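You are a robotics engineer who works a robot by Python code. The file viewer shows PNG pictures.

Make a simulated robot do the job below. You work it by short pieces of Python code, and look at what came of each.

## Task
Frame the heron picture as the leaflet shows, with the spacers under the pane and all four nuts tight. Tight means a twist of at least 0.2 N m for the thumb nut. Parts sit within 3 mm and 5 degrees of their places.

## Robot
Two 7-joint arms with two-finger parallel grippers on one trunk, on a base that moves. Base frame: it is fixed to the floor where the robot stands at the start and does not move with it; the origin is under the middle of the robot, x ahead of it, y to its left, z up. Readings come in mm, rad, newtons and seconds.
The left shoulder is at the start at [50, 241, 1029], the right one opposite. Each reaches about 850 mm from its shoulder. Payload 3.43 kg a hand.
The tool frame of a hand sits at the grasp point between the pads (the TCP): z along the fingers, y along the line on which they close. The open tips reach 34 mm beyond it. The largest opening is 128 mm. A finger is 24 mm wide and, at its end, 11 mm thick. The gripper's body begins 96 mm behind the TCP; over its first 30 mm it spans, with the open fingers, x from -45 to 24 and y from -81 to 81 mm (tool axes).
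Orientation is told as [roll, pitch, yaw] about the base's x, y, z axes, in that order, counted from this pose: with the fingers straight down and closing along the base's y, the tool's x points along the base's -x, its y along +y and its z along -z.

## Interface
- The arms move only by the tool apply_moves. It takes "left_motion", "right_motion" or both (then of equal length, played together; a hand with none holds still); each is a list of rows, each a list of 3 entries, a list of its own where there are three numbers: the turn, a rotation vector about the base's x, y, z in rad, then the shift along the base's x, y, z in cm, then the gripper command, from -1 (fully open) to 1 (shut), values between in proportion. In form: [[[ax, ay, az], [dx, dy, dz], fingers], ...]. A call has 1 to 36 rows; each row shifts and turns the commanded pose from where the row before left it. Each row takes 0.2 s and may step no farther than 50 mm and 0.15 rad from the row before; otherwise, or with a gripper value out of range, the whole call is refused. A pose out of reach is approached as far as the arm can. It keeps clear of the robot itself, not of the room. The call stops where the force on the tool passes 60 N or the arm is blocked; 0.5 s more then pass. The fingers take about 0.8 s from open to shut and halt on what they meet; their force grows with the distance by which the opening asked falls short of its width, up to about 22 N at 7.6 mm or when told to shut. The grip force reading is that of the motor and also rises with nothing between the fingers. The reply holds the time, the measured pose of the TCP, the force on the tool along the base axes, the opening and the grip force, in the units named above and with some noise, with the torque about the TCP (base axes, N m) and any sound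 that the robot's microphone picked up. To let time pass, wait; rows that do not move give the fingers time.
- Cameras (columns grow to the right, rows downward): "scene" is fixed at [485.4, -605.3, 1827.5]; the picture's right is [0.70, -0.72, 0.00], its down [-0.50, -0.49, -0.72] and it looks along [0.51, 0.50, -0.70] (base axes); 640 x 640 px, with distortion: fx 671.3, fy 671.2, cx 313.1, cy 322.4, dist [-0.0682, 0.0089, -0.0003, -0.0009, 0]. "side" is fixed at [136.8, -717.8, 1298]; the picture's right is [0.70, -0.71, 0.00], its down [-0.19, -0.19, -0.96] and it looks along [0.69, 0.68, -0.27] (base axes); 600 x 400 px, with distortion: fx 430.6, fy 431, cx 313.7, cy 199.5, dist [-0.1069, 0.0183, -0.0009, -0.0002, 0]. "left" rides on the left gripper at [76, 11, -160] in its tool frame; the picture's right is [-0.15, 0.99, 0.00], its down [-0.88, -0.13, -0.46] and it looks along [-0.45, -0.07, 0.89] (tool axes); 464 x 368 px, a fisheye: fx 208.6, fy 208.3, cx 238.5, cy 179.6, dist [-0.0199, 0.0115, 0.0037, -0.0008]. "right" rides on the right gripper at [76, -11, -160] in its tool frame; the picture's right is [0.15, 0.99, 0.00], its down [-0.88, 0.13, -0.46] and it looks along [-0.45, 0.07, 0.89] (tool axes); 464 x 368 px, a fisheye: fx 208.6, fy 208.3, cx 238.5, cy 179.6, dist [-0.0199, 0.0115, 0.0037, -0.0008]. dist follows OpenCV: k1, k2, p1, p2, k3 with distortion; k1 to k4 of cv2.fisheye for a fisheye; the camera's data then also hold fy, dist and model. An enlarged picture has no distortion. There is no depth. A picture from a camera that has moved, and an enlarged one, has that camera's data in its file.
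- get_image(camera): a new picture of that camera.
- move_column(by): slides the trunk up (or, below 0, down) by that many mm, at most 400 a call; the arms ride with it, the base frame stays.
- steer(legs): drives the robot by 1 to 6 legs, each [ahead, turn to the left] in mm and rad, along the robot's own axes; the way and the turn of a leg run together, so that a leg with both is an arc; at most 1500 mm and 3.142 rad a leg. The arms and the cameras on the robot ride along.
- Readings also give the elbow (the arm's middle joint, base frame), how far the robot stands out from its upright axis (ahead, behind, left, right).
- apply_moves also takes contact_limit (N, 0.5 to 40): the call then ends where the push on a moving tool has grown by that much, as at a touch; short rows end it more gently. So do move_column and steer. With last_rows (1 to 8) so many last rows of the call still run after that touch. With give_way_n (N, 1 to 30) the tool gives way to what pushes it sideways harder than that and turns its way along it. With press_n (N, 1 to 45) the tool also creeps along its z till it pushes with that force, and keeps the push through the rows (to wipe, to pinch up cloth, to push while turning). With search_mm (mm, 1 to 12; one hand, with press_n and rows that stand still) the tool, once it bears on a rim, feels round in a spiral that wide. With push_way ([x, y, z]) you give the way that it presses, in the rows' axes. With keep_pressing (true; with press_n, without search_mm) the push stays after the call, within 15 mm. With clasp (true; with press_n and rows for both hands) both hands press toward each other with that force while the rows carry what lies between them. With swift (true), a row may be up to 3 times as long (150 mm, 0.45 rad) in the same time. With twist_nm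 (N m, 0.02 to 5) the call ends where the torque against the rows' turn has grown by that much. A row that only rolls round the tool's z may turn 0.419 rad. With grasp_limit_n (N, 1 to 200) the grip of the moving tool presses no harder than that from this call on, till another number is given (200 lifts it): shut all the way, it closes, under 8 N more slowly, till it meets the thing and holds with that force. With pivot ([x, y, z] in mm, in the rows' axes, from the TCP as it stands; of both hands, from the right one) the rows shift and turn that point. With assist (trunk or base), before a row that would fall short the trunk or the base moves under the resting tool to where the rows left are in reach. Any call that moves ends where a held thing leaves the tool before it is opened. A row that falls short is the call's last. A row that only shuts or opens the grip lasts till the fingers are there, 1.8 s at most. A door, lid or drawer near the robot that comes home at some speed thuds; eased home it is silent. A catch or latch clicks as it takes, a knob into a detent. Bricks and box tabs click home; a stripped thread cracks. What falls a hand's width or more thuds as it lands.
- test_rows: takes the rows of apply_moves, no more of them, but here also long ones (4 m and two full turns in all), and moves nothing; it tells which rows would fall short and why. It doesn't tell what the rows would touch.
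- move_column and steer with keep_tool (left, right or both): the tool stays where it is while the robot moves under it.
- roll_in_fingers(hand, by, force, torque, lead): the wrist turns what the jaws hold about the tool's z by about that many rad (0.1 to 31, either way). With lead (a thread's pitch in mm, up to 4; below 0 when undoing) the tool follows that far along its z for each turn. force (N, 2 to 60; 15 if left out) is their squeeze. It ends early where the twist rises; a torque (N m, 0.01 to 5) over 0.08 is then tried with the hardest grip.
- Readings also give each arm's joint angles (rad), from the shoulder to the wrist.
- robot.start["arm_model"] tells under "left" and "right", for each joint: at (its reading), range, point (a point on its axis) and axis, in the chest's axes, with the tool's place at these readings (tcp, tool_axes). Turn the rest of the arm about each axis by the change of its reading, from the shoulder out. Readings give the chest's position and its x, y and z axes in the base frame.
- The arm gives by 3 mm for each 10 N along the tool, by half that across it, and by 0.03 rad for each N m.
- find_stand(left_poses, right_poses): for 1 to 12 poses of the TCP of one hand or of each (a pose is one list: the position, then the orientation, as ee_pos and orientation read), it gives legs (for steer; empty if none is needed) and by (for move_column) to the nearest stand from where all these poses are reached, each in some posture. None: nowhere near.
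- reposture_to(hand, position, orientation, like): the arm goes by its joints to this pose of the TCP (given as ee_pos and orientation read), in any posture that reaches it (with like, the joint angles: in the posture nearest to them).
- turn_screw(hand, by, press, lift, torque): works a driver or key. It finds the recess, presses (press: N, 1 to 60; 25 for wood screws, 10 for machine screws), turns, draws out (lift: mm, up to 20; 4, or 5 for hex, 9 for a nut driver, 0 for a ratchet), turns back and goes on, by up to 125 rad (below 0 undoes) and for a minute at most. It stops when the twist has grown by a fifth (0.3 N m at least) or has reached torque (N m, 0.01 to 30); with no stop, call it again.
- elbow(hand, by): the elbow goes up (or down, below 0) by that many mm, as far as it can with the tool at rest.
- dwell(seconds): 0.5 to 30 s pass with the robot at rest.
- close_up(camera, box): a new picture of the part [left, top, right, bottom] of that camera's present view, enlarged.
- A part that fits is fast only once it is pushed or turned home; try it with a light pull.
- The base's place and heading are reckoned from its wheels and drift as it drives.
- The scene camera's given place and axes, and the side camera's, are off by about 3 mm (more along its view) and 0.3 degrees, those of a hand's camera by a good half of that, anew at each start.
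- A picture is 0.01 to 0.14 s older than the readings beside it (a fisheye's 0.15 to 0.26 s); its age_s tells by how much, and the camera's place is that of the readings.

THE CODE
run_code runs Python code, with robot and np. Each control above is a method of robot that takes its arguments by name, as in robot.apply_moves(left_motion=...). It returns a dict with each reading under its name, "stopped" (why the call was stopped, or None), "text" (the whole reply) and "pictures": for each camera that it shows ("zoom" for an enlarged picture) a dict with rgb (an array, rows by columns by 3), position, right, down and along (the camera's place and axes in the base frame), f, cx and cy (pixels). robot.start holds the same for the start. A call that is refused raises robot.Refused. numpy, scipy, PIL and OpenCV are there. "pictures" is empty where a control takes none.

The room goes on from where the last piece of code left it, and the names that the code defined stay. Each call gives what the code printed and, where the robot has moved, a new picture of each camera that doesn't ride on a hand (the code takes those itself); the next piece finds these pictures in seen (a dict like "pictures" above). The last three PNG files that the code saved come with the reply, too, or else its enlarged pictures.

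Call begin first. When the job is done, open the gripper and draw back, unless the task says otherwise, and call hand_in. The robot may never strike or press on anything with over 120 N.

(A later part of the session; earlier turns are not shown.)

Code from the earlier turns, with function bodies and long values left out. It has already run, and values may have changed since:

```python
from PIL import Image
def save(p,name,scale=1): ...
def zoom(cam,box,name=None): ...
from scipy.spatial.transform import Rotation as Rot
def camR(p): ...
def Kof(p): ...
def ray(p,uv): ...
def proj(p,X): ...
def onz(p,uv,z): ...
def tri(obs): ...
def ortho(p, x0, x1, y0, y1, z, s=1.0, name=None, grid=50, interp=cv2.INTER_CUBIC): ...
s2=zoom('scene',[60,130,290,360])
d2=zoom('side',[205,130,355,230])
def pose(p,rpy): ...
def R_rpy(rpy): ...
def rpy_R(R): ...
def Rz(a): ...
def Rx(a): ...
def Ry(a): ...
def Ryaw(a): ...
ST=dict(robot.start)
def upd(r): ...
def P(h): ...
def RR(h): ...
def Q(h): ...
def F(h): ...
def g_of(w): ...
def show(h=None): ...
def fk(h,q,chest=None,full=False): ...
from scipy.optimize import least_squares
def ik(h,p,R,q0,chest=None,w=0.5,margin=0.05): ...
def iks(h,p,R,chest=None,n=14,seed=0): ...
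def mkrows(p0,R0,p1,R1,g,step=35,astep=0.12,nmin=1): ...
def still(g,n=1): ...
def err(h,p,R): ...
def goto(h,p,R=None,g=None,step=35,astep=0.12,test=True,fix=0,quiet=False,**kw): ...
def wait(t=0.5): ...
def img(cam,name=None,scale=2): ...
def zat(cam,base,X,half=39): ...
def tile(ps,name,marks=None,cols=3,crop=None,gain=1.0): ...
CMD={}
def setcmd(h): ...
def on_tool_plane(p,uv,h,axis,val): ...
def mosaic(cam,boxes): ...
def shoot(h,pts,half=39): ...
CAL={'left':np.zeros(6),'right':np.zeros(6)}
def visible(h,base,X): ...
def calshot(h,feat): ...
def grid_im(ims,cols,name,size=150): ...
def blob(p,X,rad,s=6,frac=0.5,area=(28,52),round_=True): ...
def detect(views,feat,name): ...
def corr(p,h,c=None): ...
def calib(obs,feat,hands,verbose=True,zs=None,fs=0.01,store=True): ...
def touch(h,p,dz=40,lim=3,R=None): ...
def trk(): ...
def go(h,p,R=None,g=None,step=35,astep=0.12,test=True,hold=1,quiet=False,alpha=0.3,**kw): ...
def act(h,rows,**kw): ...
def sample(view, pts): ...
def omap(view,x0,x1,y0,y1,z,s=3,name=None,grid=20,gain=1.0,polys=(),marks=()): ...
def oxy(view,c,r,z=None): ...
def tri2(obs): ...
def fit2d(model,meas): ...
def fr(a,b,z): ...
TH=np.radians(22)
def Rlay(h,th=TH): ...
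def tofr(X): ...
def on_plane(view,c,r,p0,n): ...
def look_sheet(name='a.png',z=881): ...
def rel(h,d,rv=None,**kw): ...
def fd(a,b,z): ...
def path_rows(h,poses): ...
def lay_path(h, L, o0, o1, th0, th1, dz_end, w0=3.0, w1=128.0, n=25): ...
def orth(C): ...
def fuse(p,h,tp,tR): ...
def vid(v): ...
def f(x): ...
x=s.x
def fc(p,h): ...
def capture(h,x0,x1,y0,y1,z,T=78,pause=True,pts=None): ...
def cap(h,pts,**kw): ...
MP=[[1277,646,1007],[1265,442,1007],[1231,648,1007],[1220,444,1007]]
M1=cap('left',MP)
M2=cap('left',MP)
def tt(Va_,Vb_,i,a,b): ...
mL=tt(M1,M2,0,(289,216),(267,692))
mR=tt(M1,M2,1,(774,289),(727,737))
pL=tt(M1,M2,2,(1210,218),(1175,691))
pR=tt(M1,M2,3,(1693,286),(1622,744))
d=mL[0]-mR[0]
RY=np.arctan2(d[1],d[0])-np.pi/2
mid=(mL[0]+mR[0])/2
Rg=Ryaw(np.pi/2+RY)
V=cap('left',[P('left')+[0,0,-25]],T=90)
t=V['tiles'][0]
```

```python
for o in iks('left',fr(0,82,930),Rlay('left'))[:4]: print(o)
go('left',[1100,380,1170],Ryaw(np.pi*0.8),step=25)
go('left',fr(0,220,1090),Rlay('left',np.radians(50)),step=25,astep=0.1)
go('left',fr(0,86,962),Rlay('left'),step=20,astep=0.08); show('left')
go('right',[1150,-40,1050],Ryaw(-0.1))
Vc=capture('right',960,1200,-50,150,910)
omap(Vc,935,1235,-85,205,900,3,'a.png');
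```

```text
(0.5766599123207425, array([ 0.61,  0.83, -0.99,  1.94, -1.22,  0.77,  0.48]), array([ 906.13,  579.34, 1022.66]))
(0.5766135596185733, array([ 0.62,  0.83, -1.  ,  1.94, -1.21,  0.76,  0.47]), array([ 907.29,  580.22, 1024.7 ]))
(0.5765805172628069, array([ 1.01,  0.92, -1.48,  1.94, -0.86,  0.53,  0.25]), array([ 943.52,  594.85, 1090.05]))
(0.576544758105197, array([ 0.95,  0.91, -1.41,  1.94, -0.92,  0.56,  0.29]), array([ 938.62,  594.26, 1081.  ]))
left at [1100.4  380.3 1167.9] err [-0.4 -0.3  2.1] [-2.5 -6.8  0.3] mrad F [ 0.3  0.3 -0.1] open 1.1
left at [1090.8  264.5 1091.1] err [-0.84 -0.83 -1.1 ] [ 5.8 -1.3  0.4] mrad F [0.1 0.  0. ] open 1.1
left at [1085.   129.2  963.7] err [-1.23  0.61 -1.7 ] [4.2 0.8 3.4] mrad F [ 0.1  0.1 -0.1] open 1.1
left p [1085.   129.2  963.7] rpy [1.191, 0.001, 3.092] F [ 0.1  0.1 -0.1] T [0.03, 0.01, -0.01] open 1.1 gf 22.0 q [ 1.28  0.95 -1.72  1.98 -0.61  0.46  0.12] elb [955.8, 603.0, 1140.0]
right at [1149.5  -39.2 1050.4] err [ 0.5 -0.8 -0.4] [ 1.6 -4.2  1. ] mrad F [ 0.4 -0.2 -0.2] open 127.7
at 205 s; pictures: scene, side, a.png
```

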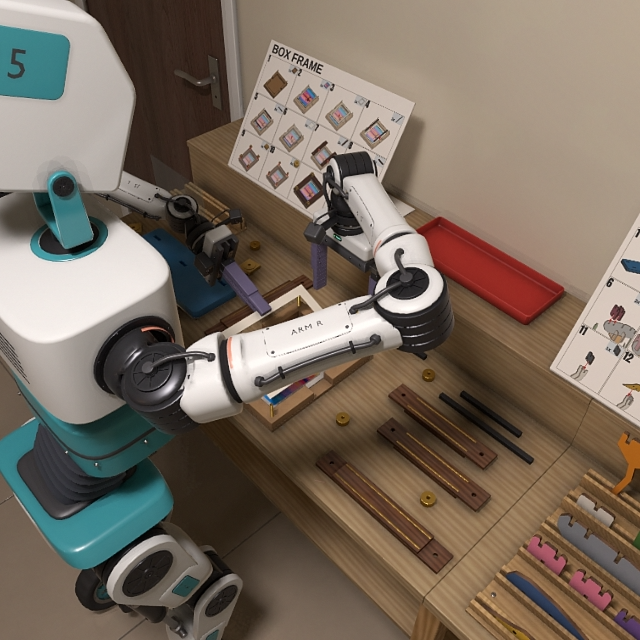

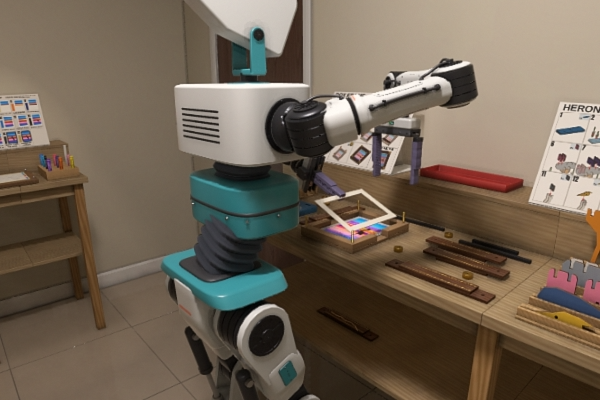

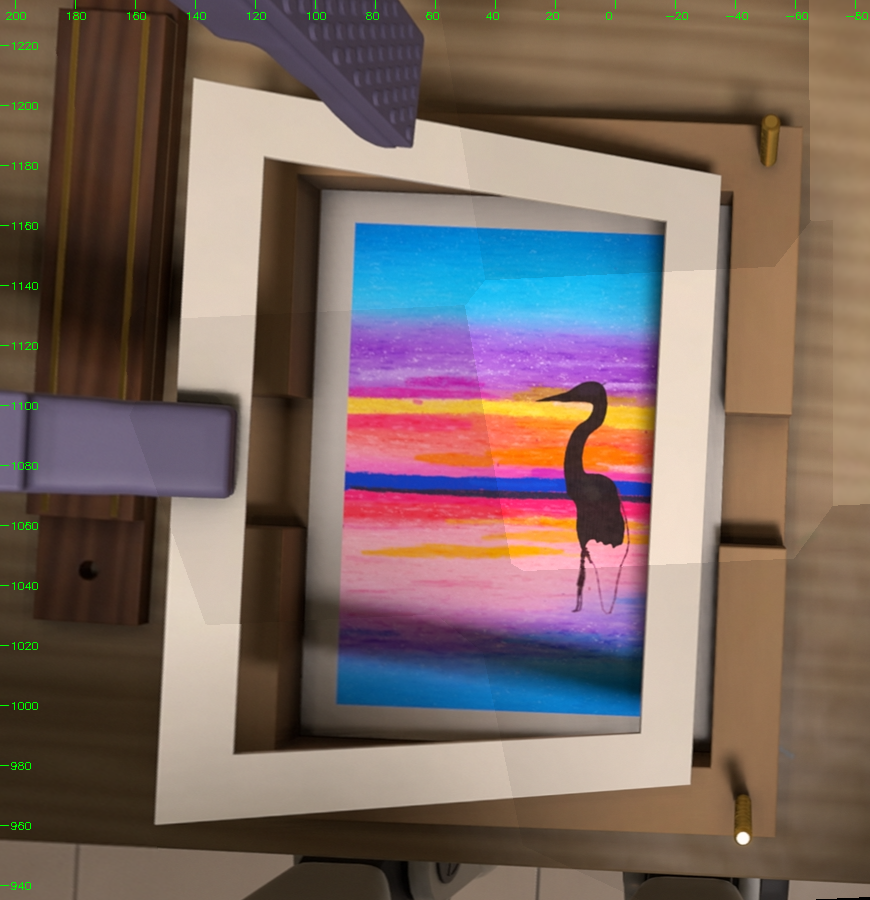

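```python
def pnp(view,model,meas,p0,R0):
    o=view['base']['position'];vs=[(m-o)/np.linalg.norm(m-o) for m in meas];model=np.array(model,float)
    def f(x):
        R=Rot.from_rotvec(x[3:]).as_matrix()@R0;X=p0+x[:3]+model@R.T
        return np.r_[np.concatenate([np.cross(Xi-o,v) for Xi,v in zip(X,vs)])/0.2,x[:3]/3,x[3:]/0.03]
    s=least_squares(f,np.zeros(6));x=s.x;R=Rot.from_rotvec(x[3:]).as_matrix()@R0
    return p0+x[:3]+model@R.T,x,np.abs(s.fun[:-6]).max()*0.2
pl,Rl=CMD['left']
X,x_,e=pnp(Vc,[(102,1.2,19),(102,1.2,173),(-102,1.2,173),(-102,1.2,19)],[oxy(Vc,*q) for q in [(194,78),(721,175),(690,784),(155,825)]],pl,Rl)
print(np.array([tofr(q) for q in X]),x_[:3],Rl.T@x_[3:]*1000,e)
print([tofr(oxy(Vc,*q,878)) for q in [(733,191),(711,767)]],[tofr(oxy(Vc,*q,912.5)) for q in [(771,122),(742,838)]],tofr(pl))
```

```text
[[ 101.55   68.18  956.12]
 [ 100.82  -74.64  898.52]
 [-103.18  -73.75  898.89]
 [-102.45   69.07  956.5 ]] [-0.7   0.89 -0.2 ] [ 0.66 -3.89 -0.73] 0.09432309872890698
[array([102.25, -78.37, 878.  ]), array([-103.52,  -80.02,  878.  ])] [array([113.93, -90.35, 912.5 ]), array([-115.29,  -91.66,  912.5 ])] [  0.38  85.83 962.51]
at 205 s; pictures: none, as the robot has not moved
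```

```python
rel('left',fd(-1.3,0,-16),rv=Rl[:,1]*0.0113/np.cos(TH),step=4,contact_limit=3)
FC=fr(-0.65,-1.1,0)[:2];FY=-0.0398
def look_far(hc,z,name='a.png'):
    sg=-1 if hc=='right' else 1
    A,B=fr(103,78*sg,878),fr(-103,78*sg,878)
    V=cap(hc,[A,B]);ims=[]
    for C in (A,B): ims.append(omap(V,C[0]-20,C[0]+20,C[1]-20,C[1]+20,z,10,grid=5,gain=1.3,marks=[C]))
    Image.fromarray(np.hstack(ims)).save(name)
    V['corn']=(A,B);V['z']=z; return V
def lf(V,c,r,z):
    C=V['corn'][int(c//400)];V['last']=(C[0]+20,C[1]+20,10,V['z']);return tofr(oxy(V,c%400,r,z))
Vc=look_far('right',878)
```

```text
left at [1083.1  129.6  947.1] err [-0.26  0.09 -0.59] [ 3.7 -4.   5.7] mrad F [0.2 0.4 0.2] open 1.1
at 207 s; pictures: scene, side, a.png
```

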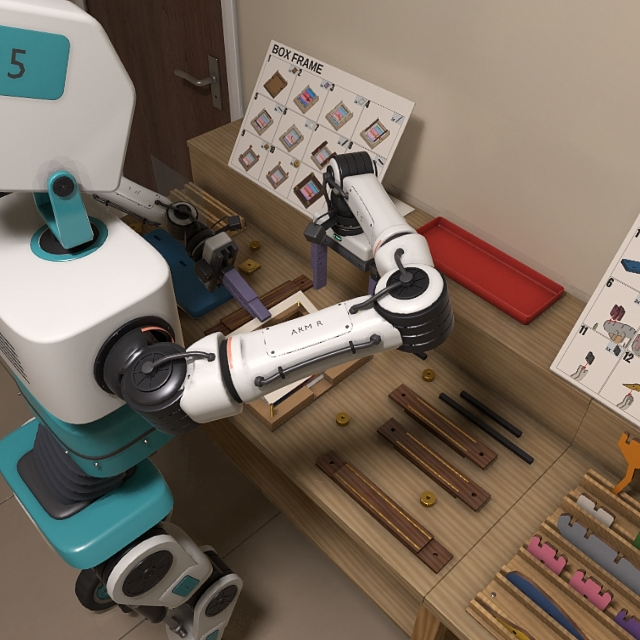

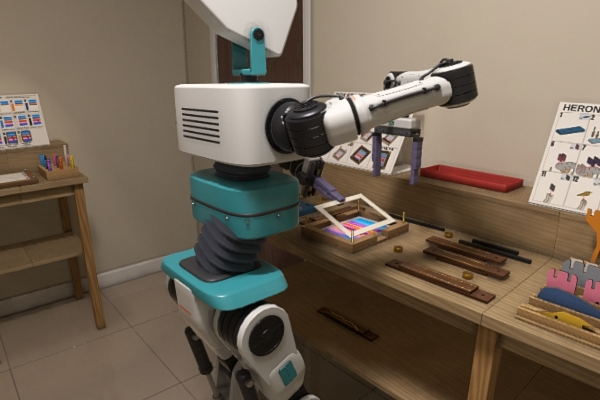

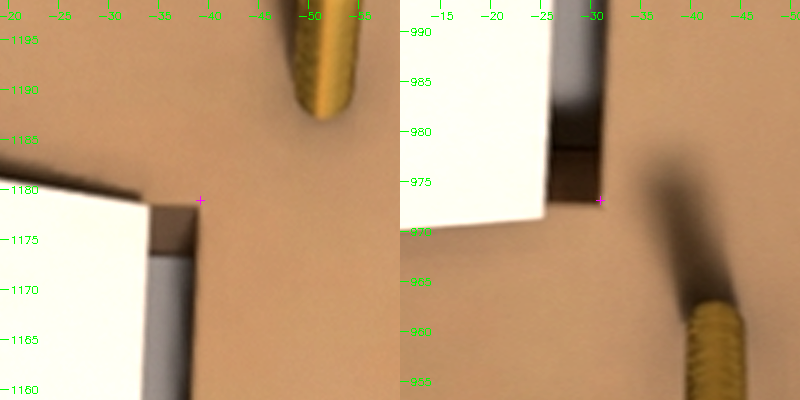

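```python
rel('left',fd(0.0,0,-9),rv=Rl[:,1]*0.003,step=1.5,contact_limit=2.5); show('left')
Vc=look_far('right',878)
```

```text
left at [1083.   130.   939.4] err [-0.16 -0.31 -1.89] [-2.1  1.1  0.4] mrad F [-0.8 -0.5 -1.2] open 1.1
left p [1083.   130.   939.4] rpy [1.186, 0.007, 3.108] F [-0.8 -0.5 -1.2] T [0.01, 0.0, -0.01] open 1.1 gf 21.7 q [ 1.22  0.94 -1.72  1.97 -0.62  0.44  0.07] elb [955.6, 601.8, 1125.5]
at 210 s; pictures: scene, side, a.png
```

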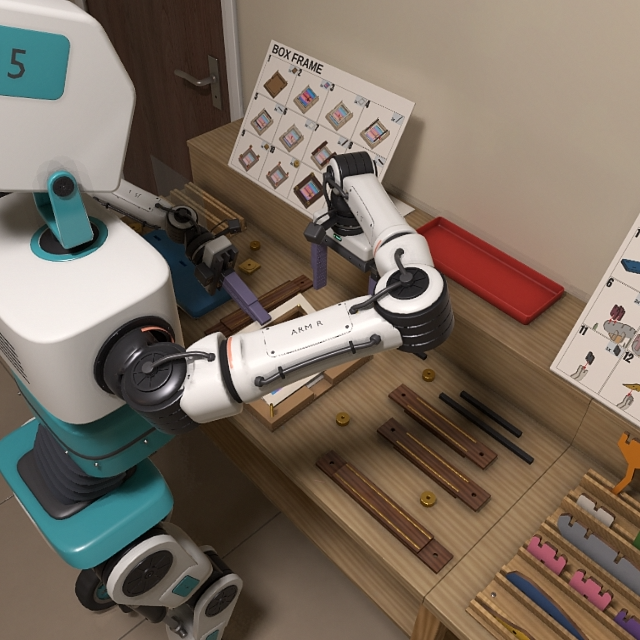

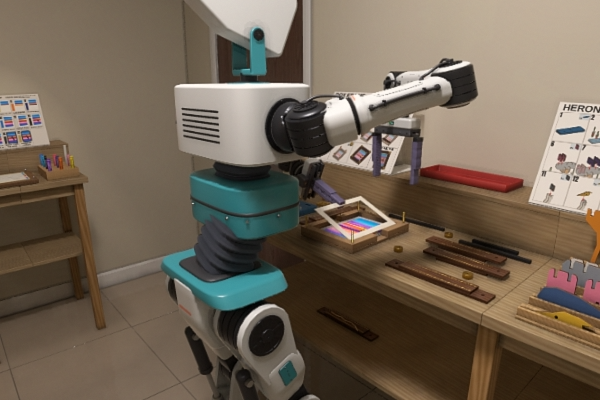

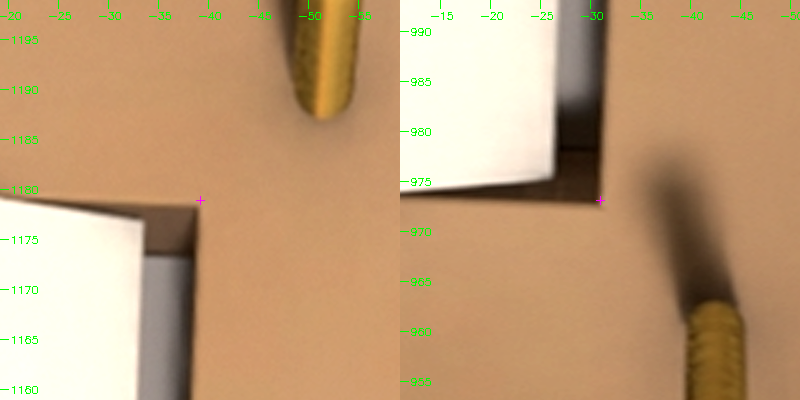

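```python
rel('left',fd(0.2,-2.5,-8.5),rv=-Rl[:,1]*0.003,step=1.5,contact_limit=2.5)
rel('left',fd(0,-2.3,0),step=0.8,contact_limit=2.0); show('left')
Vc=look_far('right',866); print(tofr(P('left')),tofr(CMD['left'][0]))
ps=lay_path('left',154,15,16,TH,np.radians(12),15.5,w0=2.4)
rows,end=path_rows('left',ps); print(robot.test_rows(left_motion=rows)['text'])
zoom('side',[270,150,420,250],'b.png')
print(tri([(s2,(493,441)),(d2,(448,299))]),tri([(s2,(386,508)),(d2,(358,328))]))
```

```text
left at [1083.   129.1  930.2] err [-0.06 -1.92 -1.19] [-2.   2.2 -2.3] mrad F [ 0.9 -1.7 -0.3] open 1.1
left at [1082.7  125.5  930.1] err [ 0.15 -0.62 -1.09] [-2.   2.2 -2.3] mrad F [0.2 0.1 0. ] open 1.1
left p [1082.7  125.5  930.1] rpy [1.186, 0.007, 3.108] F [0.2 0.1 0. ] T [0.02, 0.0, -0.01] open 1.1 gf 21.5 q [ 1.19  0.92 -1.72  1.95 -0.62  0.43  0.06] elb [959.3, 592.1, 1118.2]
[  0.31  82.75 930.1 ] [  0.48  82.13 929.01]
T [ 80.59 932.21] N [ 68.   912.61] body [199.32 891.21] tip [ 57.78 896.87] step [100.06 906.76]
T [ 79.34 935.29] N [ 70.57 904.27] body [196.85 890.92] tip [ 59.72 888.77] step [102.26 897.44]
T [ 78.63 938.41] N [ 72.67 895.81] body [194.42 889.72] tip [ 61.06 880.66] step [103.89 887.75]
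T [ 78.69 941.62] N [ 74.28 887.24] body [192.24 887.92] tip [ 61.82 872.56] step [104.92 877.77]
T [ 79.7  944.93] N [ 75.4  878.59] body [190.44 885.66] tip [ 62.04 864.5 ] step [105.34 867.58]
E [-77.82 863.09]
every row is in reach
(array([1148.9,  264.3,  877.8]), [2.33, 2.33]) (array([1044.69,  267.51,  874.27]), [2.51, 2.51])
at 213 s; pictures: scene, side, a.png, b.png
```

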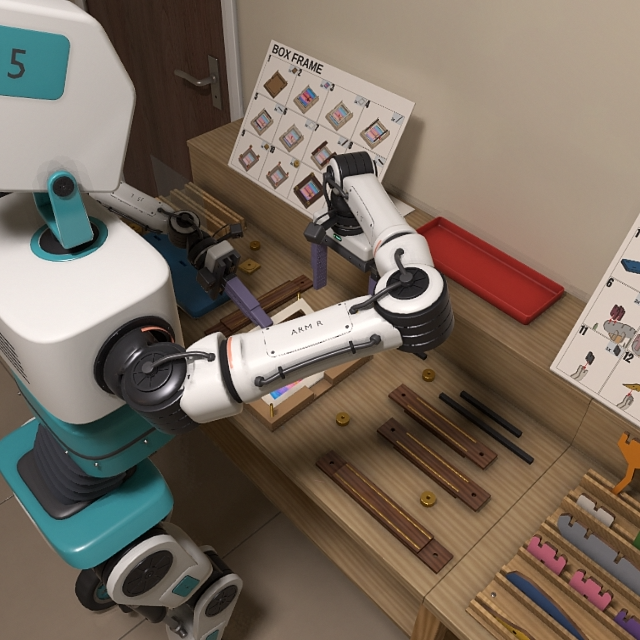

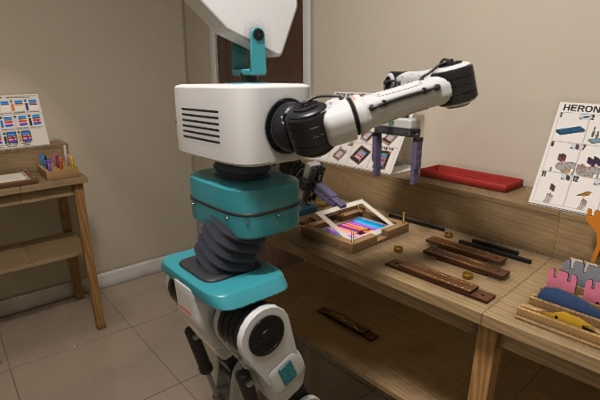

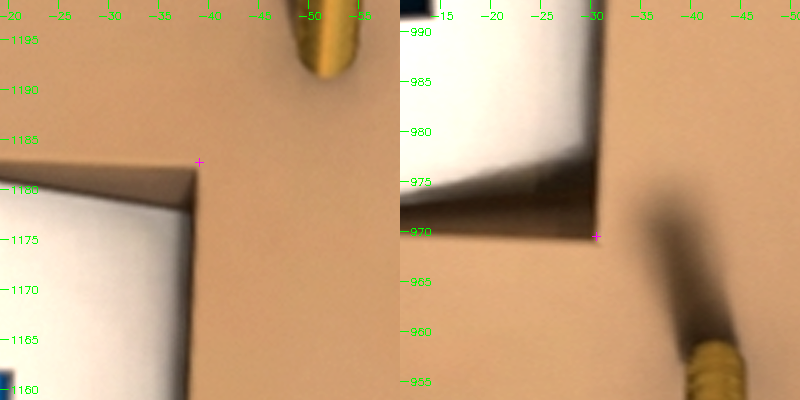

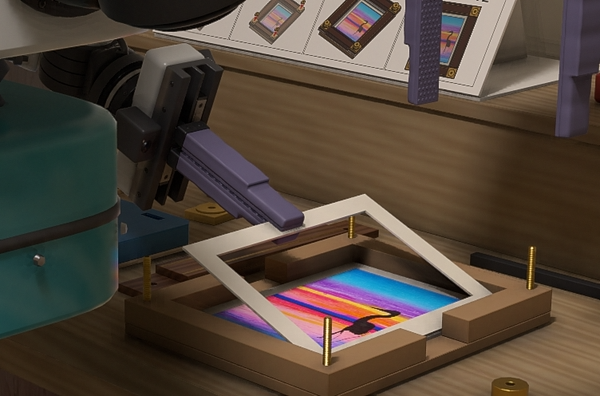

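```python
ps=lay_path('left',154,15,16.5,TH,np.radians(11.5),16,w0=2.4)
rows,end=path_rows('left',ps); r=act('left',rows+still(rows[-1][2],2)); CMD['left']=end; show('left'); print(err('left',*end))
rel('left',[0,0,-4],step=1,contact_limit=2.5); print(tofr(P('left')))
zoom('side',[290,170,410,250],'b.png')
V=capture('right',960,1200,-40,140,875); omap(V,950,1220,-70,170,878,3.5,'a.png');
```

```text
T [ 80.48 932.26] N [ 67.97 912.7 ] body [199.17 891.17] tip [ 57.65 896.94] step [ 99.93 906.79]
T [ 79.16 935.4 ] N [ 70.52 904.47] body [196.57 890.77] tip [ 59.44 888.92] step [102.  897.5]
T [ 78.45 938.59] N [ 72.6 896.1] body [194.04 889.44] tip [ 60.64 880.91] step [103.51 887.83]
T [ 78.58 941.89] N [ 74.21 887.63] body [191.79 887.48] tip [ 61.28 872.93] step [104.41 877.88]
T [ 79.74 945.29] N [ 75.35 879.09] body [189.96 885.06] tip [ 61.37 865.02] step [104.71 867.71]
E [-77.82 863.09]
left p [1083.6  123.   946.3] rpy [1.372, 0.006, 3.109] F [ 0.6 -0.3 -0.3] T [0.01, 0.01, 0.0] open 128.0 gf 0.0 q [ 0.94  0.92 -1.48  1.89 -0.45  0.53 -0.19] elb [936.7, 593.2, 1084.0]
(array([-0.84, -0.51, -1.01]), array([ 0.,  0., -0.]))
STOPPED: stopped in row 5 (left hand): the force on the tool changed by as much as was asked; the commanded pose now li
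left at [1082.   123.4  944.2] err [ 0.76 -0.91 -2.91] [ 0.7  1.9 -0.5] mrad F [-0.7  0.4  0.8] open 127.7
[ -0.31  80.62 944.2 ]
at 221 s; pictures: scene, side, b.png, a.png
```

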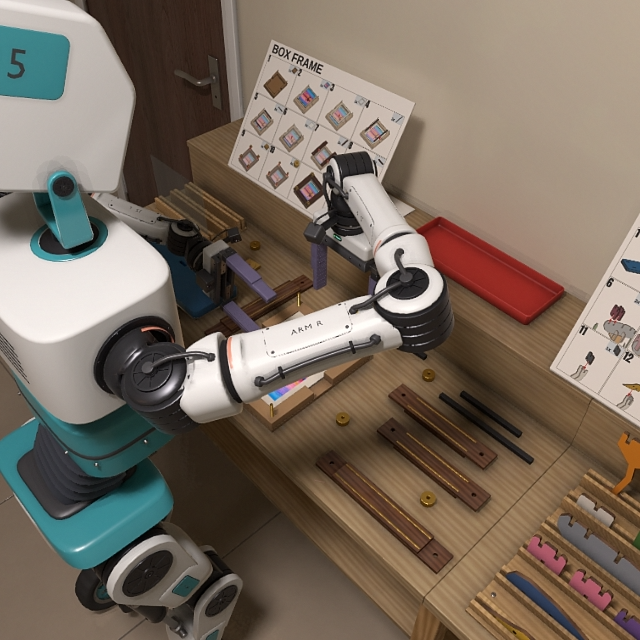

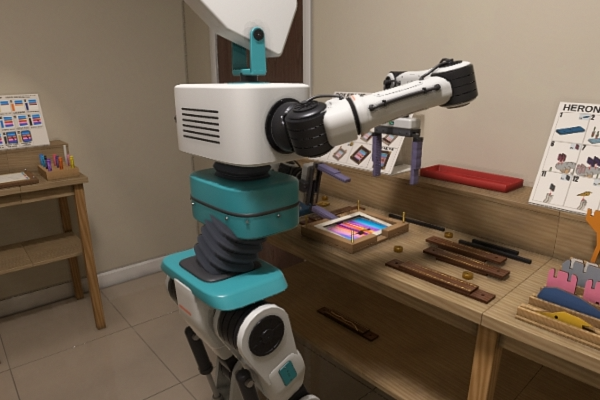

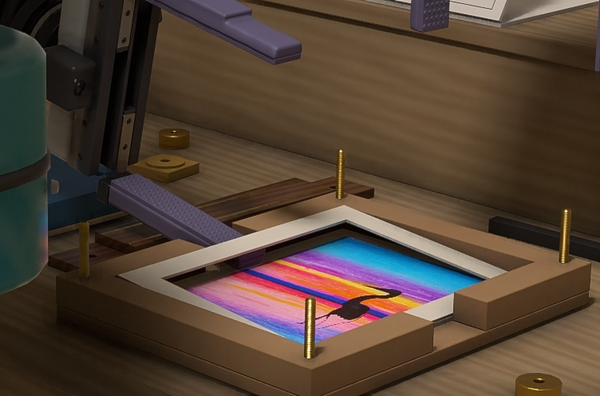

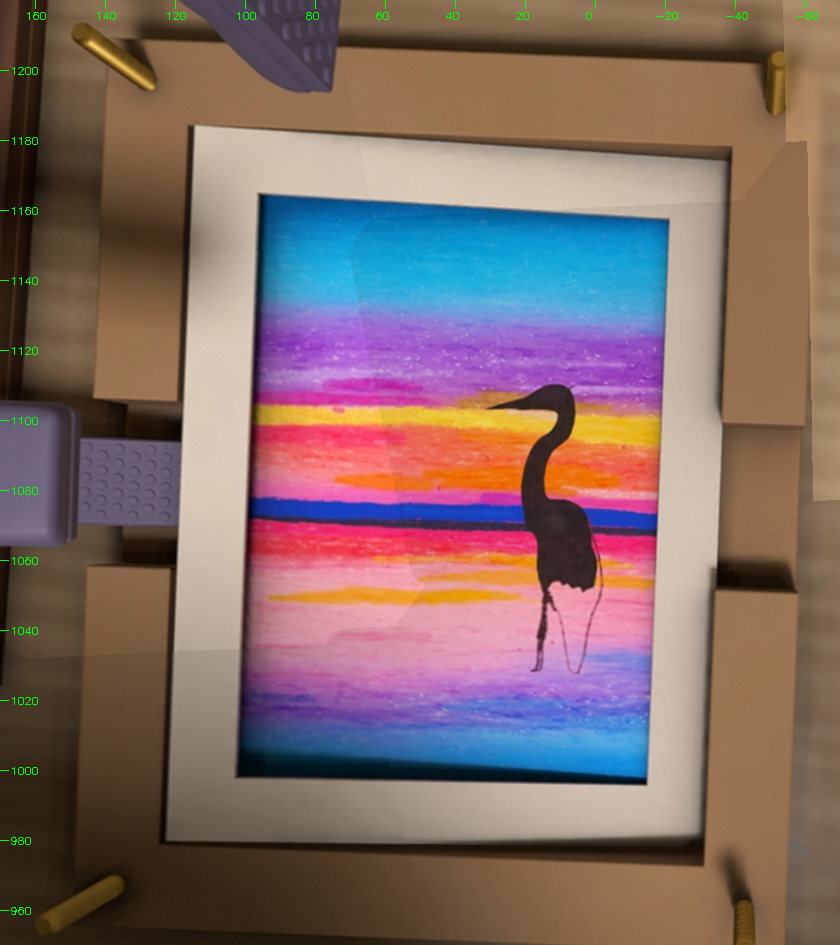

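```python
rel('left',fd(0,23,0.0),step=1.5,contact_limit=4)
zoom('side',[290,170,410,250],'b.png')
V=capture('right',960,1200,-40,140,866); omap(V,950,1220,-70,170,866,3.5,'a.png');
```

```text
left at [1084.   145.6  944. ] err [-1.08  0.78  0.2 ] [-2.   0.1 -0. ] mrad F [ 0.4 -0.2  0.3] open 128.2
at 225 s; pictures: scene, side, b.png, a.png
```

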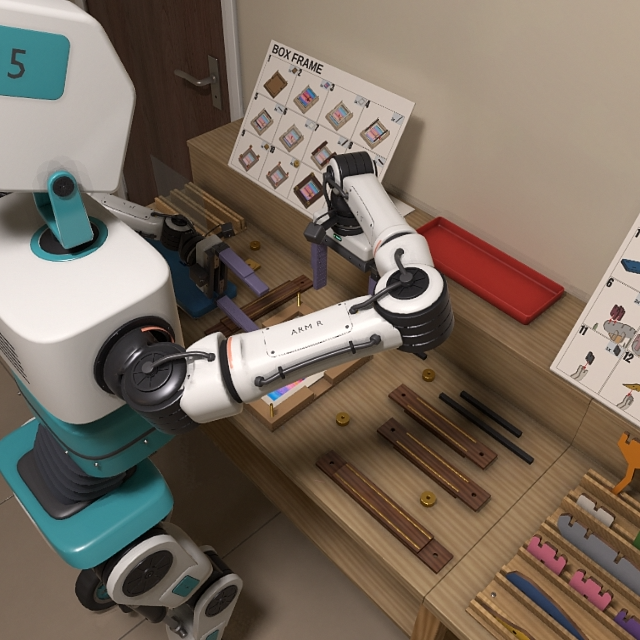

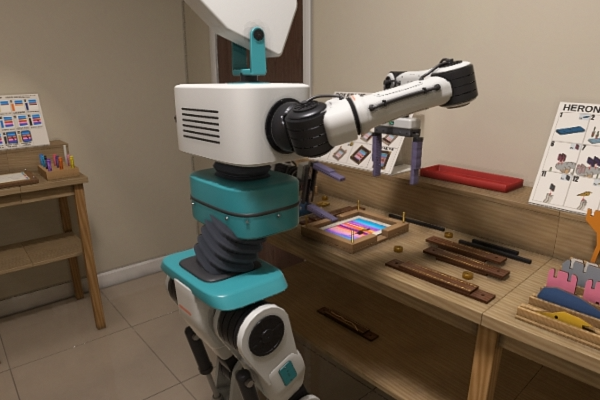

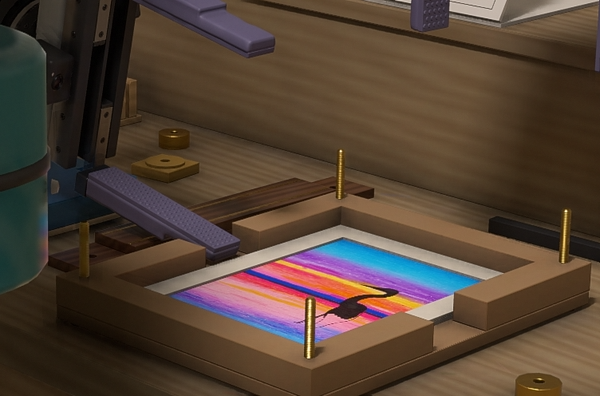

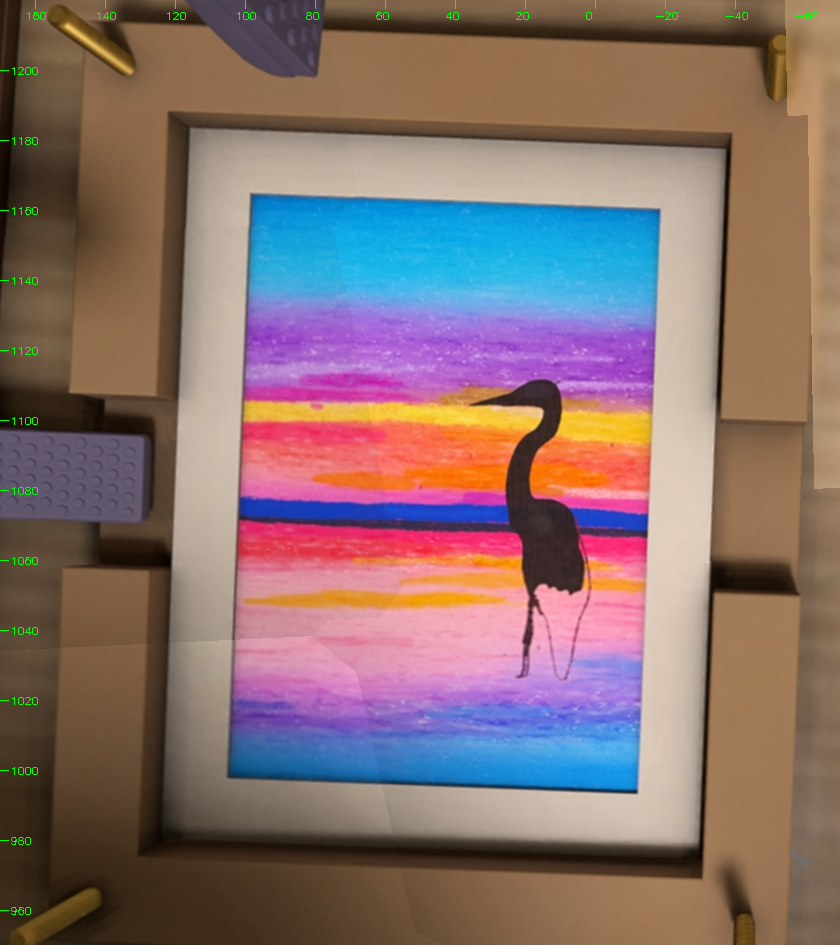

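```python
rel('left',fd(0,8,25),step=8,contact_limit=4)
rel('left',fd(0,50,90))
go('left',[1080,340,1080],Ryaw(np.pi*0.75))
go('right',[1230,-70,1045],Ryaw(-1.57))
V1=capture('right',1230,1340,-170,100,860); omap(V1,1200,1420,-220,160,859,3,'a.png'); save(V1['base'],'c.png',2)
go('right',[1200,-330,1030],Ryaw(-1.57))
V2=capture('right',1190,1300,-440,-190,860); omap(V2,1140,1360,-470,-130,859,3,'b.png');
```

```text
left at [1084.   153.2  968. ] err [-0.77  1.18  1.2 ] [-3.9  3.1  2. ] mrad F [0.1 0.3 0.3] open 128.2
left at [1084.8  205.1 1062.2] err [ 0.42 -0.76 -3.  ] [-3.  -0.9 -0. ] mrad F [ 0.  -0.2  0.2] open 128.2
left at [1082.7  338.9 1081.2] err [-2.7  1.1 -1.2] [-8.5  5.6 -1.8] mrad F [-1.2 -0.3 -0.6] open 128.2
right at [1229.8  -69.2 1045.5] err [ 0.2 -0.8 -0.5] [-4.  0.  3.] mrad F [0.5 0.5 0.3] open 127.7
right at [1200.7 -331.7 1028.9] err [-0.7  1.7  1.1] [ 0.  0. -3.] mrad F [-0.3  0.7  0.2] open 127.7
at 238 s; pictures: scene, side, a.png, c.png, b.png
```

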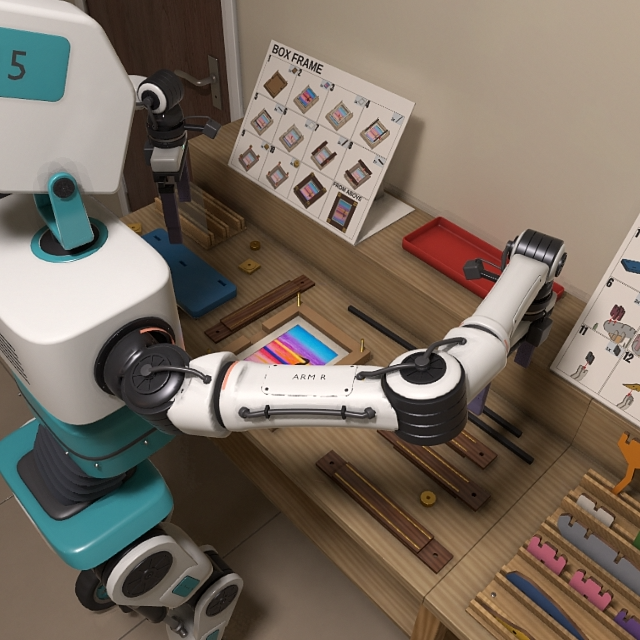

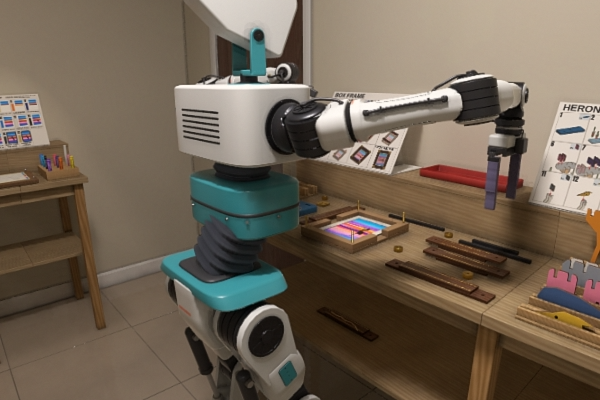

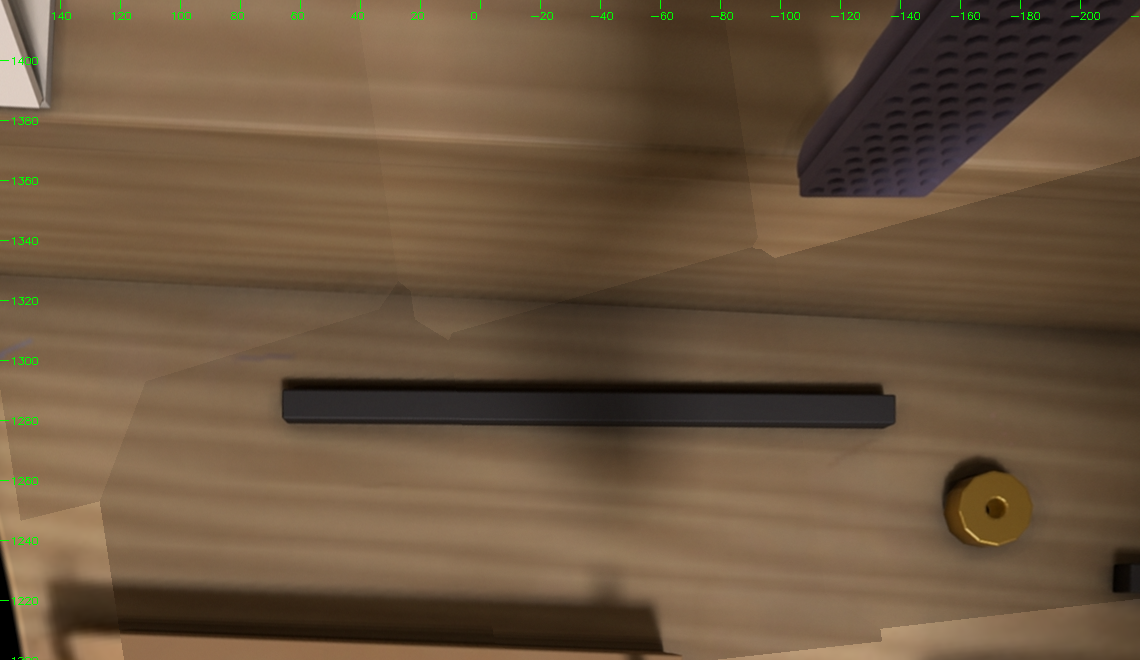

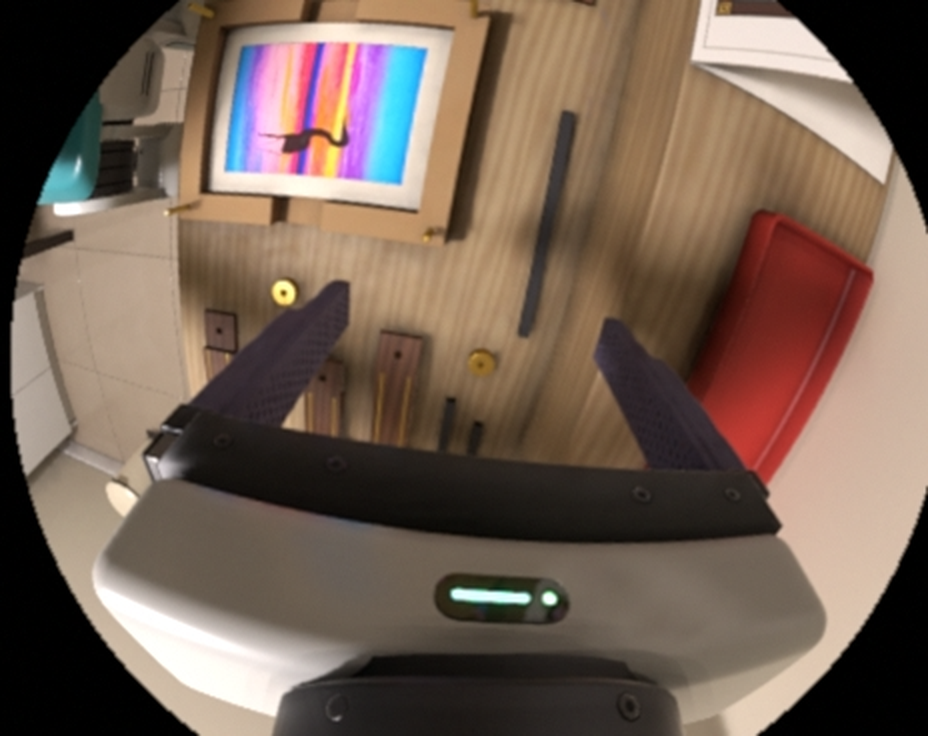

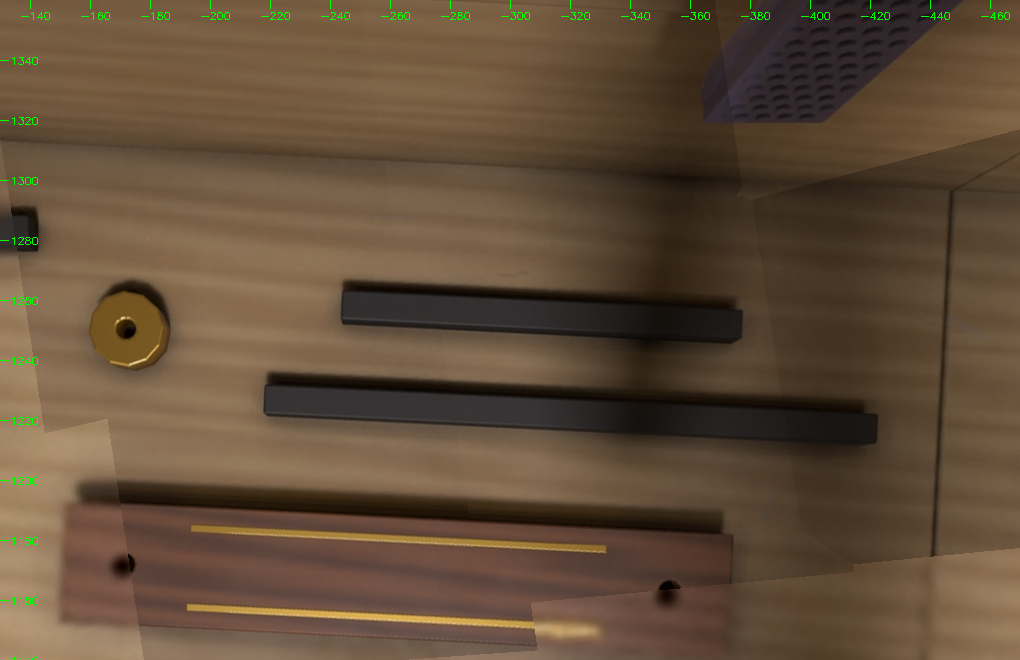

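```python
def bar_pose(V,a,b,z=None):
    A=oxy(V,*a,z);B=oxy(V,*b,z);d=A-B;return (A+B)/2,np.arctan2(d[1],d[0]),np.linalg.norm(d)
L1=bar_pose(V1,(283,404),(895,409.5));L2=bar_pose(V2,(264.5,399),(877,428));S1=bar_pose(V2,(342,306.5),(742,325));print(L1,L2,S1)
def pick(h,c,yaw,w=26,ztip=852.5,zup=960,close=True,lim=4):
    R=Ryaw(yaw)
    go(h,[c[0],c[1],zup],R,g=g_of(w),hold=2,quiet=True)
    go(h,[c[0],c[1],ztip+34+14],R,step=15,contact_limit=lim,quiet=True)
    r=go(h,[c[0],c[1],ztip+34],R,step=4,contact_limit=lim)
    if r['stopped']: raise RuntimeError('touched')
    if close:
        act(h,still(1.,4)); print('grip',ST[h+'_opening'],ST[h+'_gripper_force'],F(h),P(h))
go('right',[1270,-40,1030],Ryaw(-1.57),g=g_of(26))
pick('right',L1[0],L1[1]-np.pi,close=False)
V=cap('right',[P('right')+[0,0,-27]],T=90); tile(V['tiles'],'a.png',gain=1.5); zoom('side',[350,130,470,240],'b.png');
```

```text
(array([1284.42,  -36.33,  859.  ]), np.float64(1.5618096406213118), np.float64(204.0082378511003)) (array([1222.17, -320.25,  859.  ]), np.float64(1.5234847202338888), np.float64(204.39538209612812)) (array([1254.75, -310.67,  859.  ]), np.float64(1.5245792617488068), np.float64(133.47586132164707))
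right at [1271.8  -40.3 1028. ] err [-1.8  0.3  2. ] [-2. -6. -0.] mrad F [-0.1  0.6  0.1] open 25.9
right at [1282.7  -33.7  887.9] err [ 1.72 -2.63 -1.4 ] [ 2.   1.  -0.8] mrad F [-0.3  0.6 -0.3] open 25.9
at 246 s; pictures: scene, side, a.png, b.png
```

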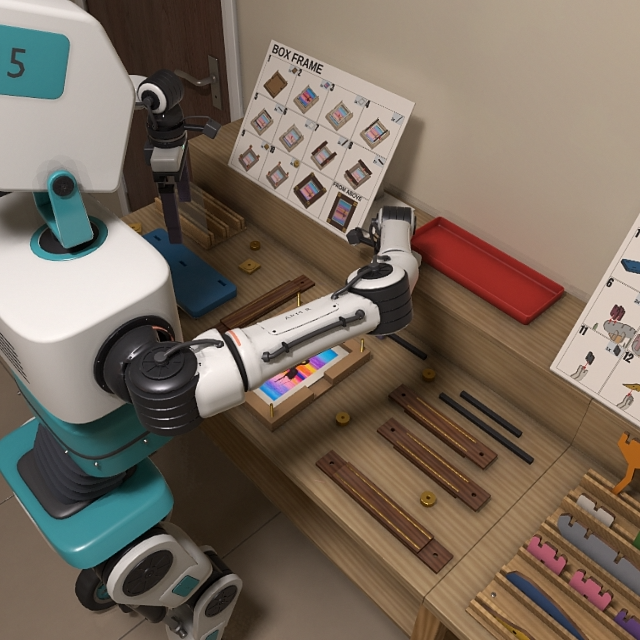

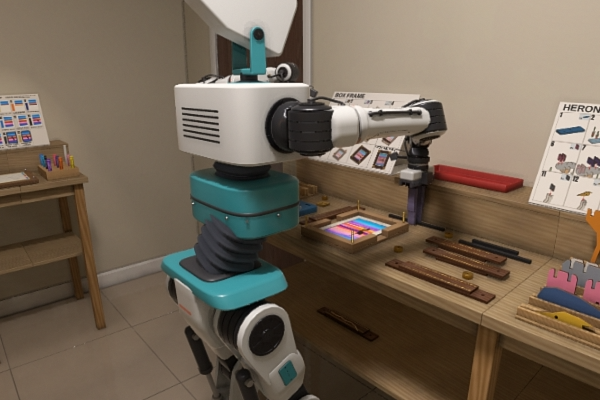

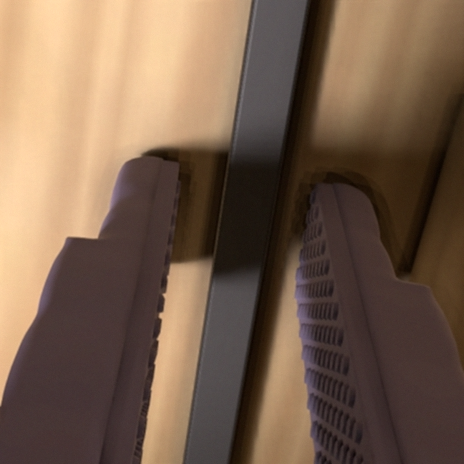

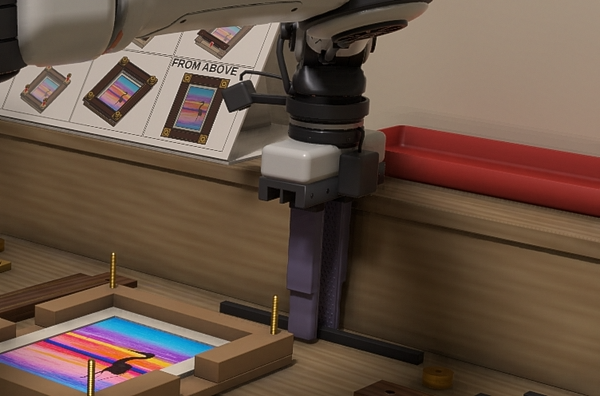

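```python
go('right',[L1[0][0],L1[0][1],886.5],step=2,contact_limit=4)
act('right',still(1.,4)); print('grip',ST['right_opening'],ST['right_gripper_force'],F('right'),P('right'))
gp=0.5*(P('right')+CMD['right'][0])
rel('right',[0,0,30],step=8); rel('right',[-20,0,50])
go('right',fr(0,-71,960),Ryaw(-np.pi+FY))
go('right',fr(0,-71,917.5),step=12,contact_limit=3)
def look_pts(h,pts,z,name='a.png',r=20,s=10,gain=1.3,marks=None,V=None):
    if V is None: V=cap(h,pts)
    ims=[omap(V,C[0]-r,C[0]+r,C[1]-r,C[1]+r,z,s,grid=5 if r<=25 else 10,gain=gain,marks=marks if marks is not None else [C]) for C in pts]
    Image.fromarray(np.hstack(ims)).save(name); V['corn']=pts;V['z']=z;V['r']=r;V['s']=s; return V
def lf(V,c,r,z,frame=True):
    W=2*V['r']*V['s'];C=V['corn'][int(c//W)];V['last']=(C[0]+V['r'],C[1]+V['r'],V['s'],V['z']);X=oxy(V,c%W,r,z);return tofr(X) if frame else X
V=look_pts('right',[fr(103,-78,878),fr(24,-78,878),fr(-103,-78,878)],878); save(V['base'],'b.png',2)
```

```text
right at [1285.3  -34.6  886.4] err [-0.88 -1.73  0.1 ] [ 1.4  0.7 -0.5] mrad F [-0.3  0.1  0.4] open 25.9
grip 8.9 21.4 [ 0.   0.1 -0.6] [1285.3  -34.6  886.3]
right at [1284.3  -35.8  917.1] err [ 0.38 -0.01 -0.63] [-0.   0.5 -0.4] mrad F [0.1 1.2 0.6] open 8.9
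right at [1266.4  -35.7  967.2] err [-1.72 -0.11 -0.73] [ 1.   0.5 -0.4] mrad F [-0.7 -0.1 -0.5] open 8.9
right at [1076.1  -29.1  958.7] err [0.17 0.99 1.3 ] [ 3.9 -2.2  3.8] mrad F [-0.1  0.  -0.2] open 8.9
right at [1075.9  -26.6  918.2] err [ 0.37 -1.51 -0.7 ] [ 2.7 -1.5  1.7] mrad F [-0.4  0.3  0.3] open 8.9
at 257 s; pictures: scene, side, a.png, b.png
```

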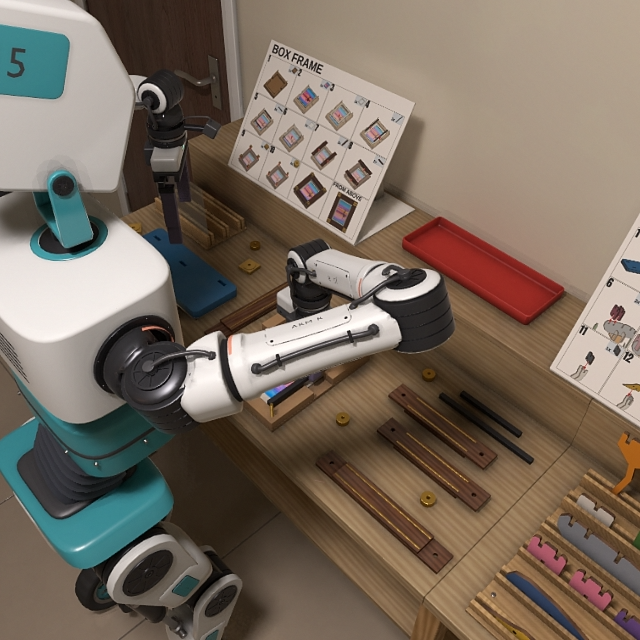

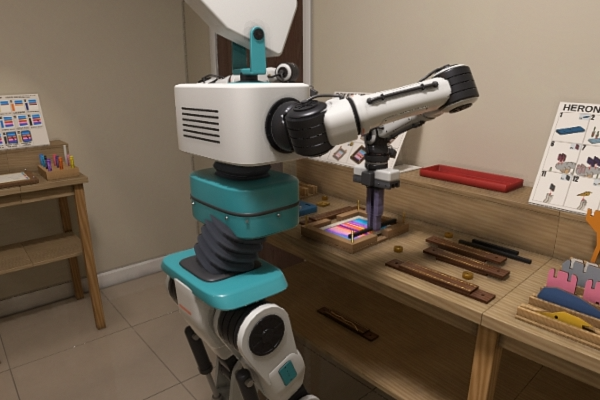

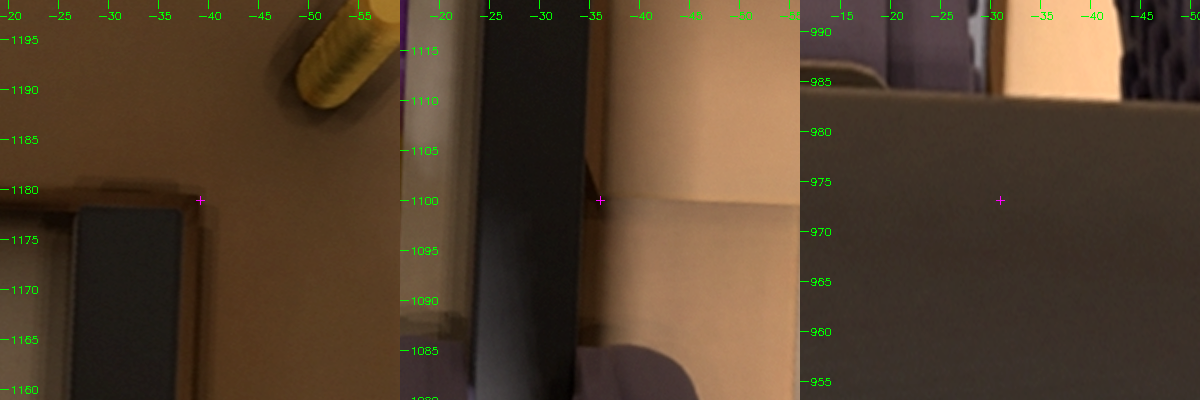

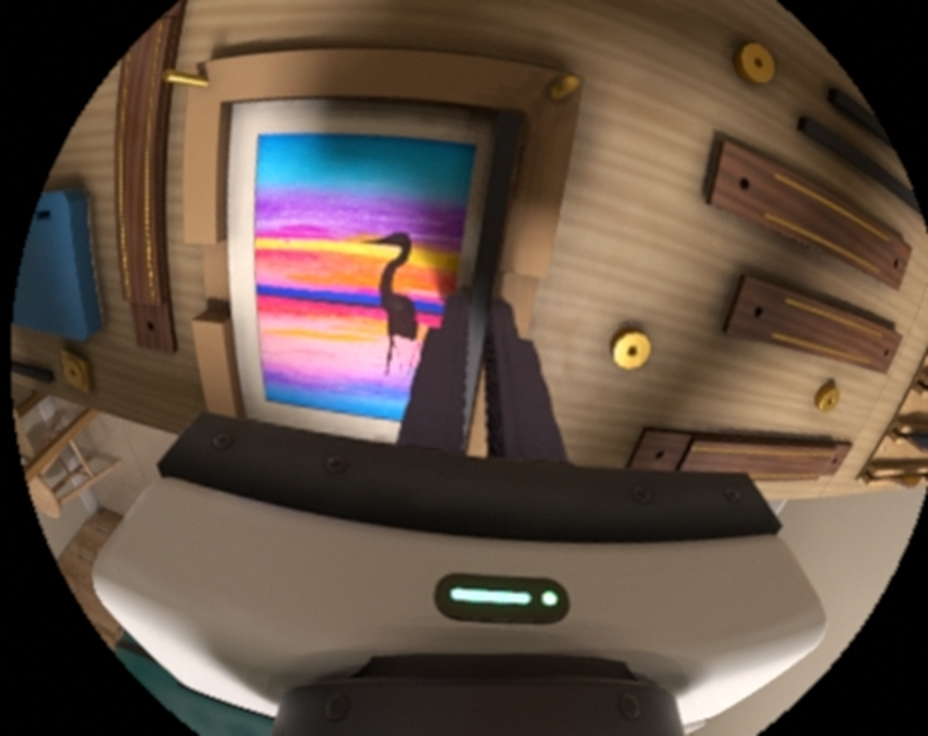

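```python
rel('right',fd(1.8,-0.5,-3),step=2,contact_limit=3)
V=look_pts('right',[fr(103,-78,878),fr(24,-78,878)],878,gain=3.0)
print(tofr(P('right')),V['base']['position'])
```

```text
STOPPED: stopped in row 3 (right hand): the force on the tool changed by as much as was asked; the commanded pose now l
right at [1077.2  -28.7  914.2] err [0.74 0.47 0.51] [ 0.9 -2.   1.2] mrad F [ 0.7 -0.4  1.1] open 8.9
[  0.95 -71.65 914.3 ] [1153.91  -19.72 1073.98]
at 259 s; pictures: scene, side, a.png
```

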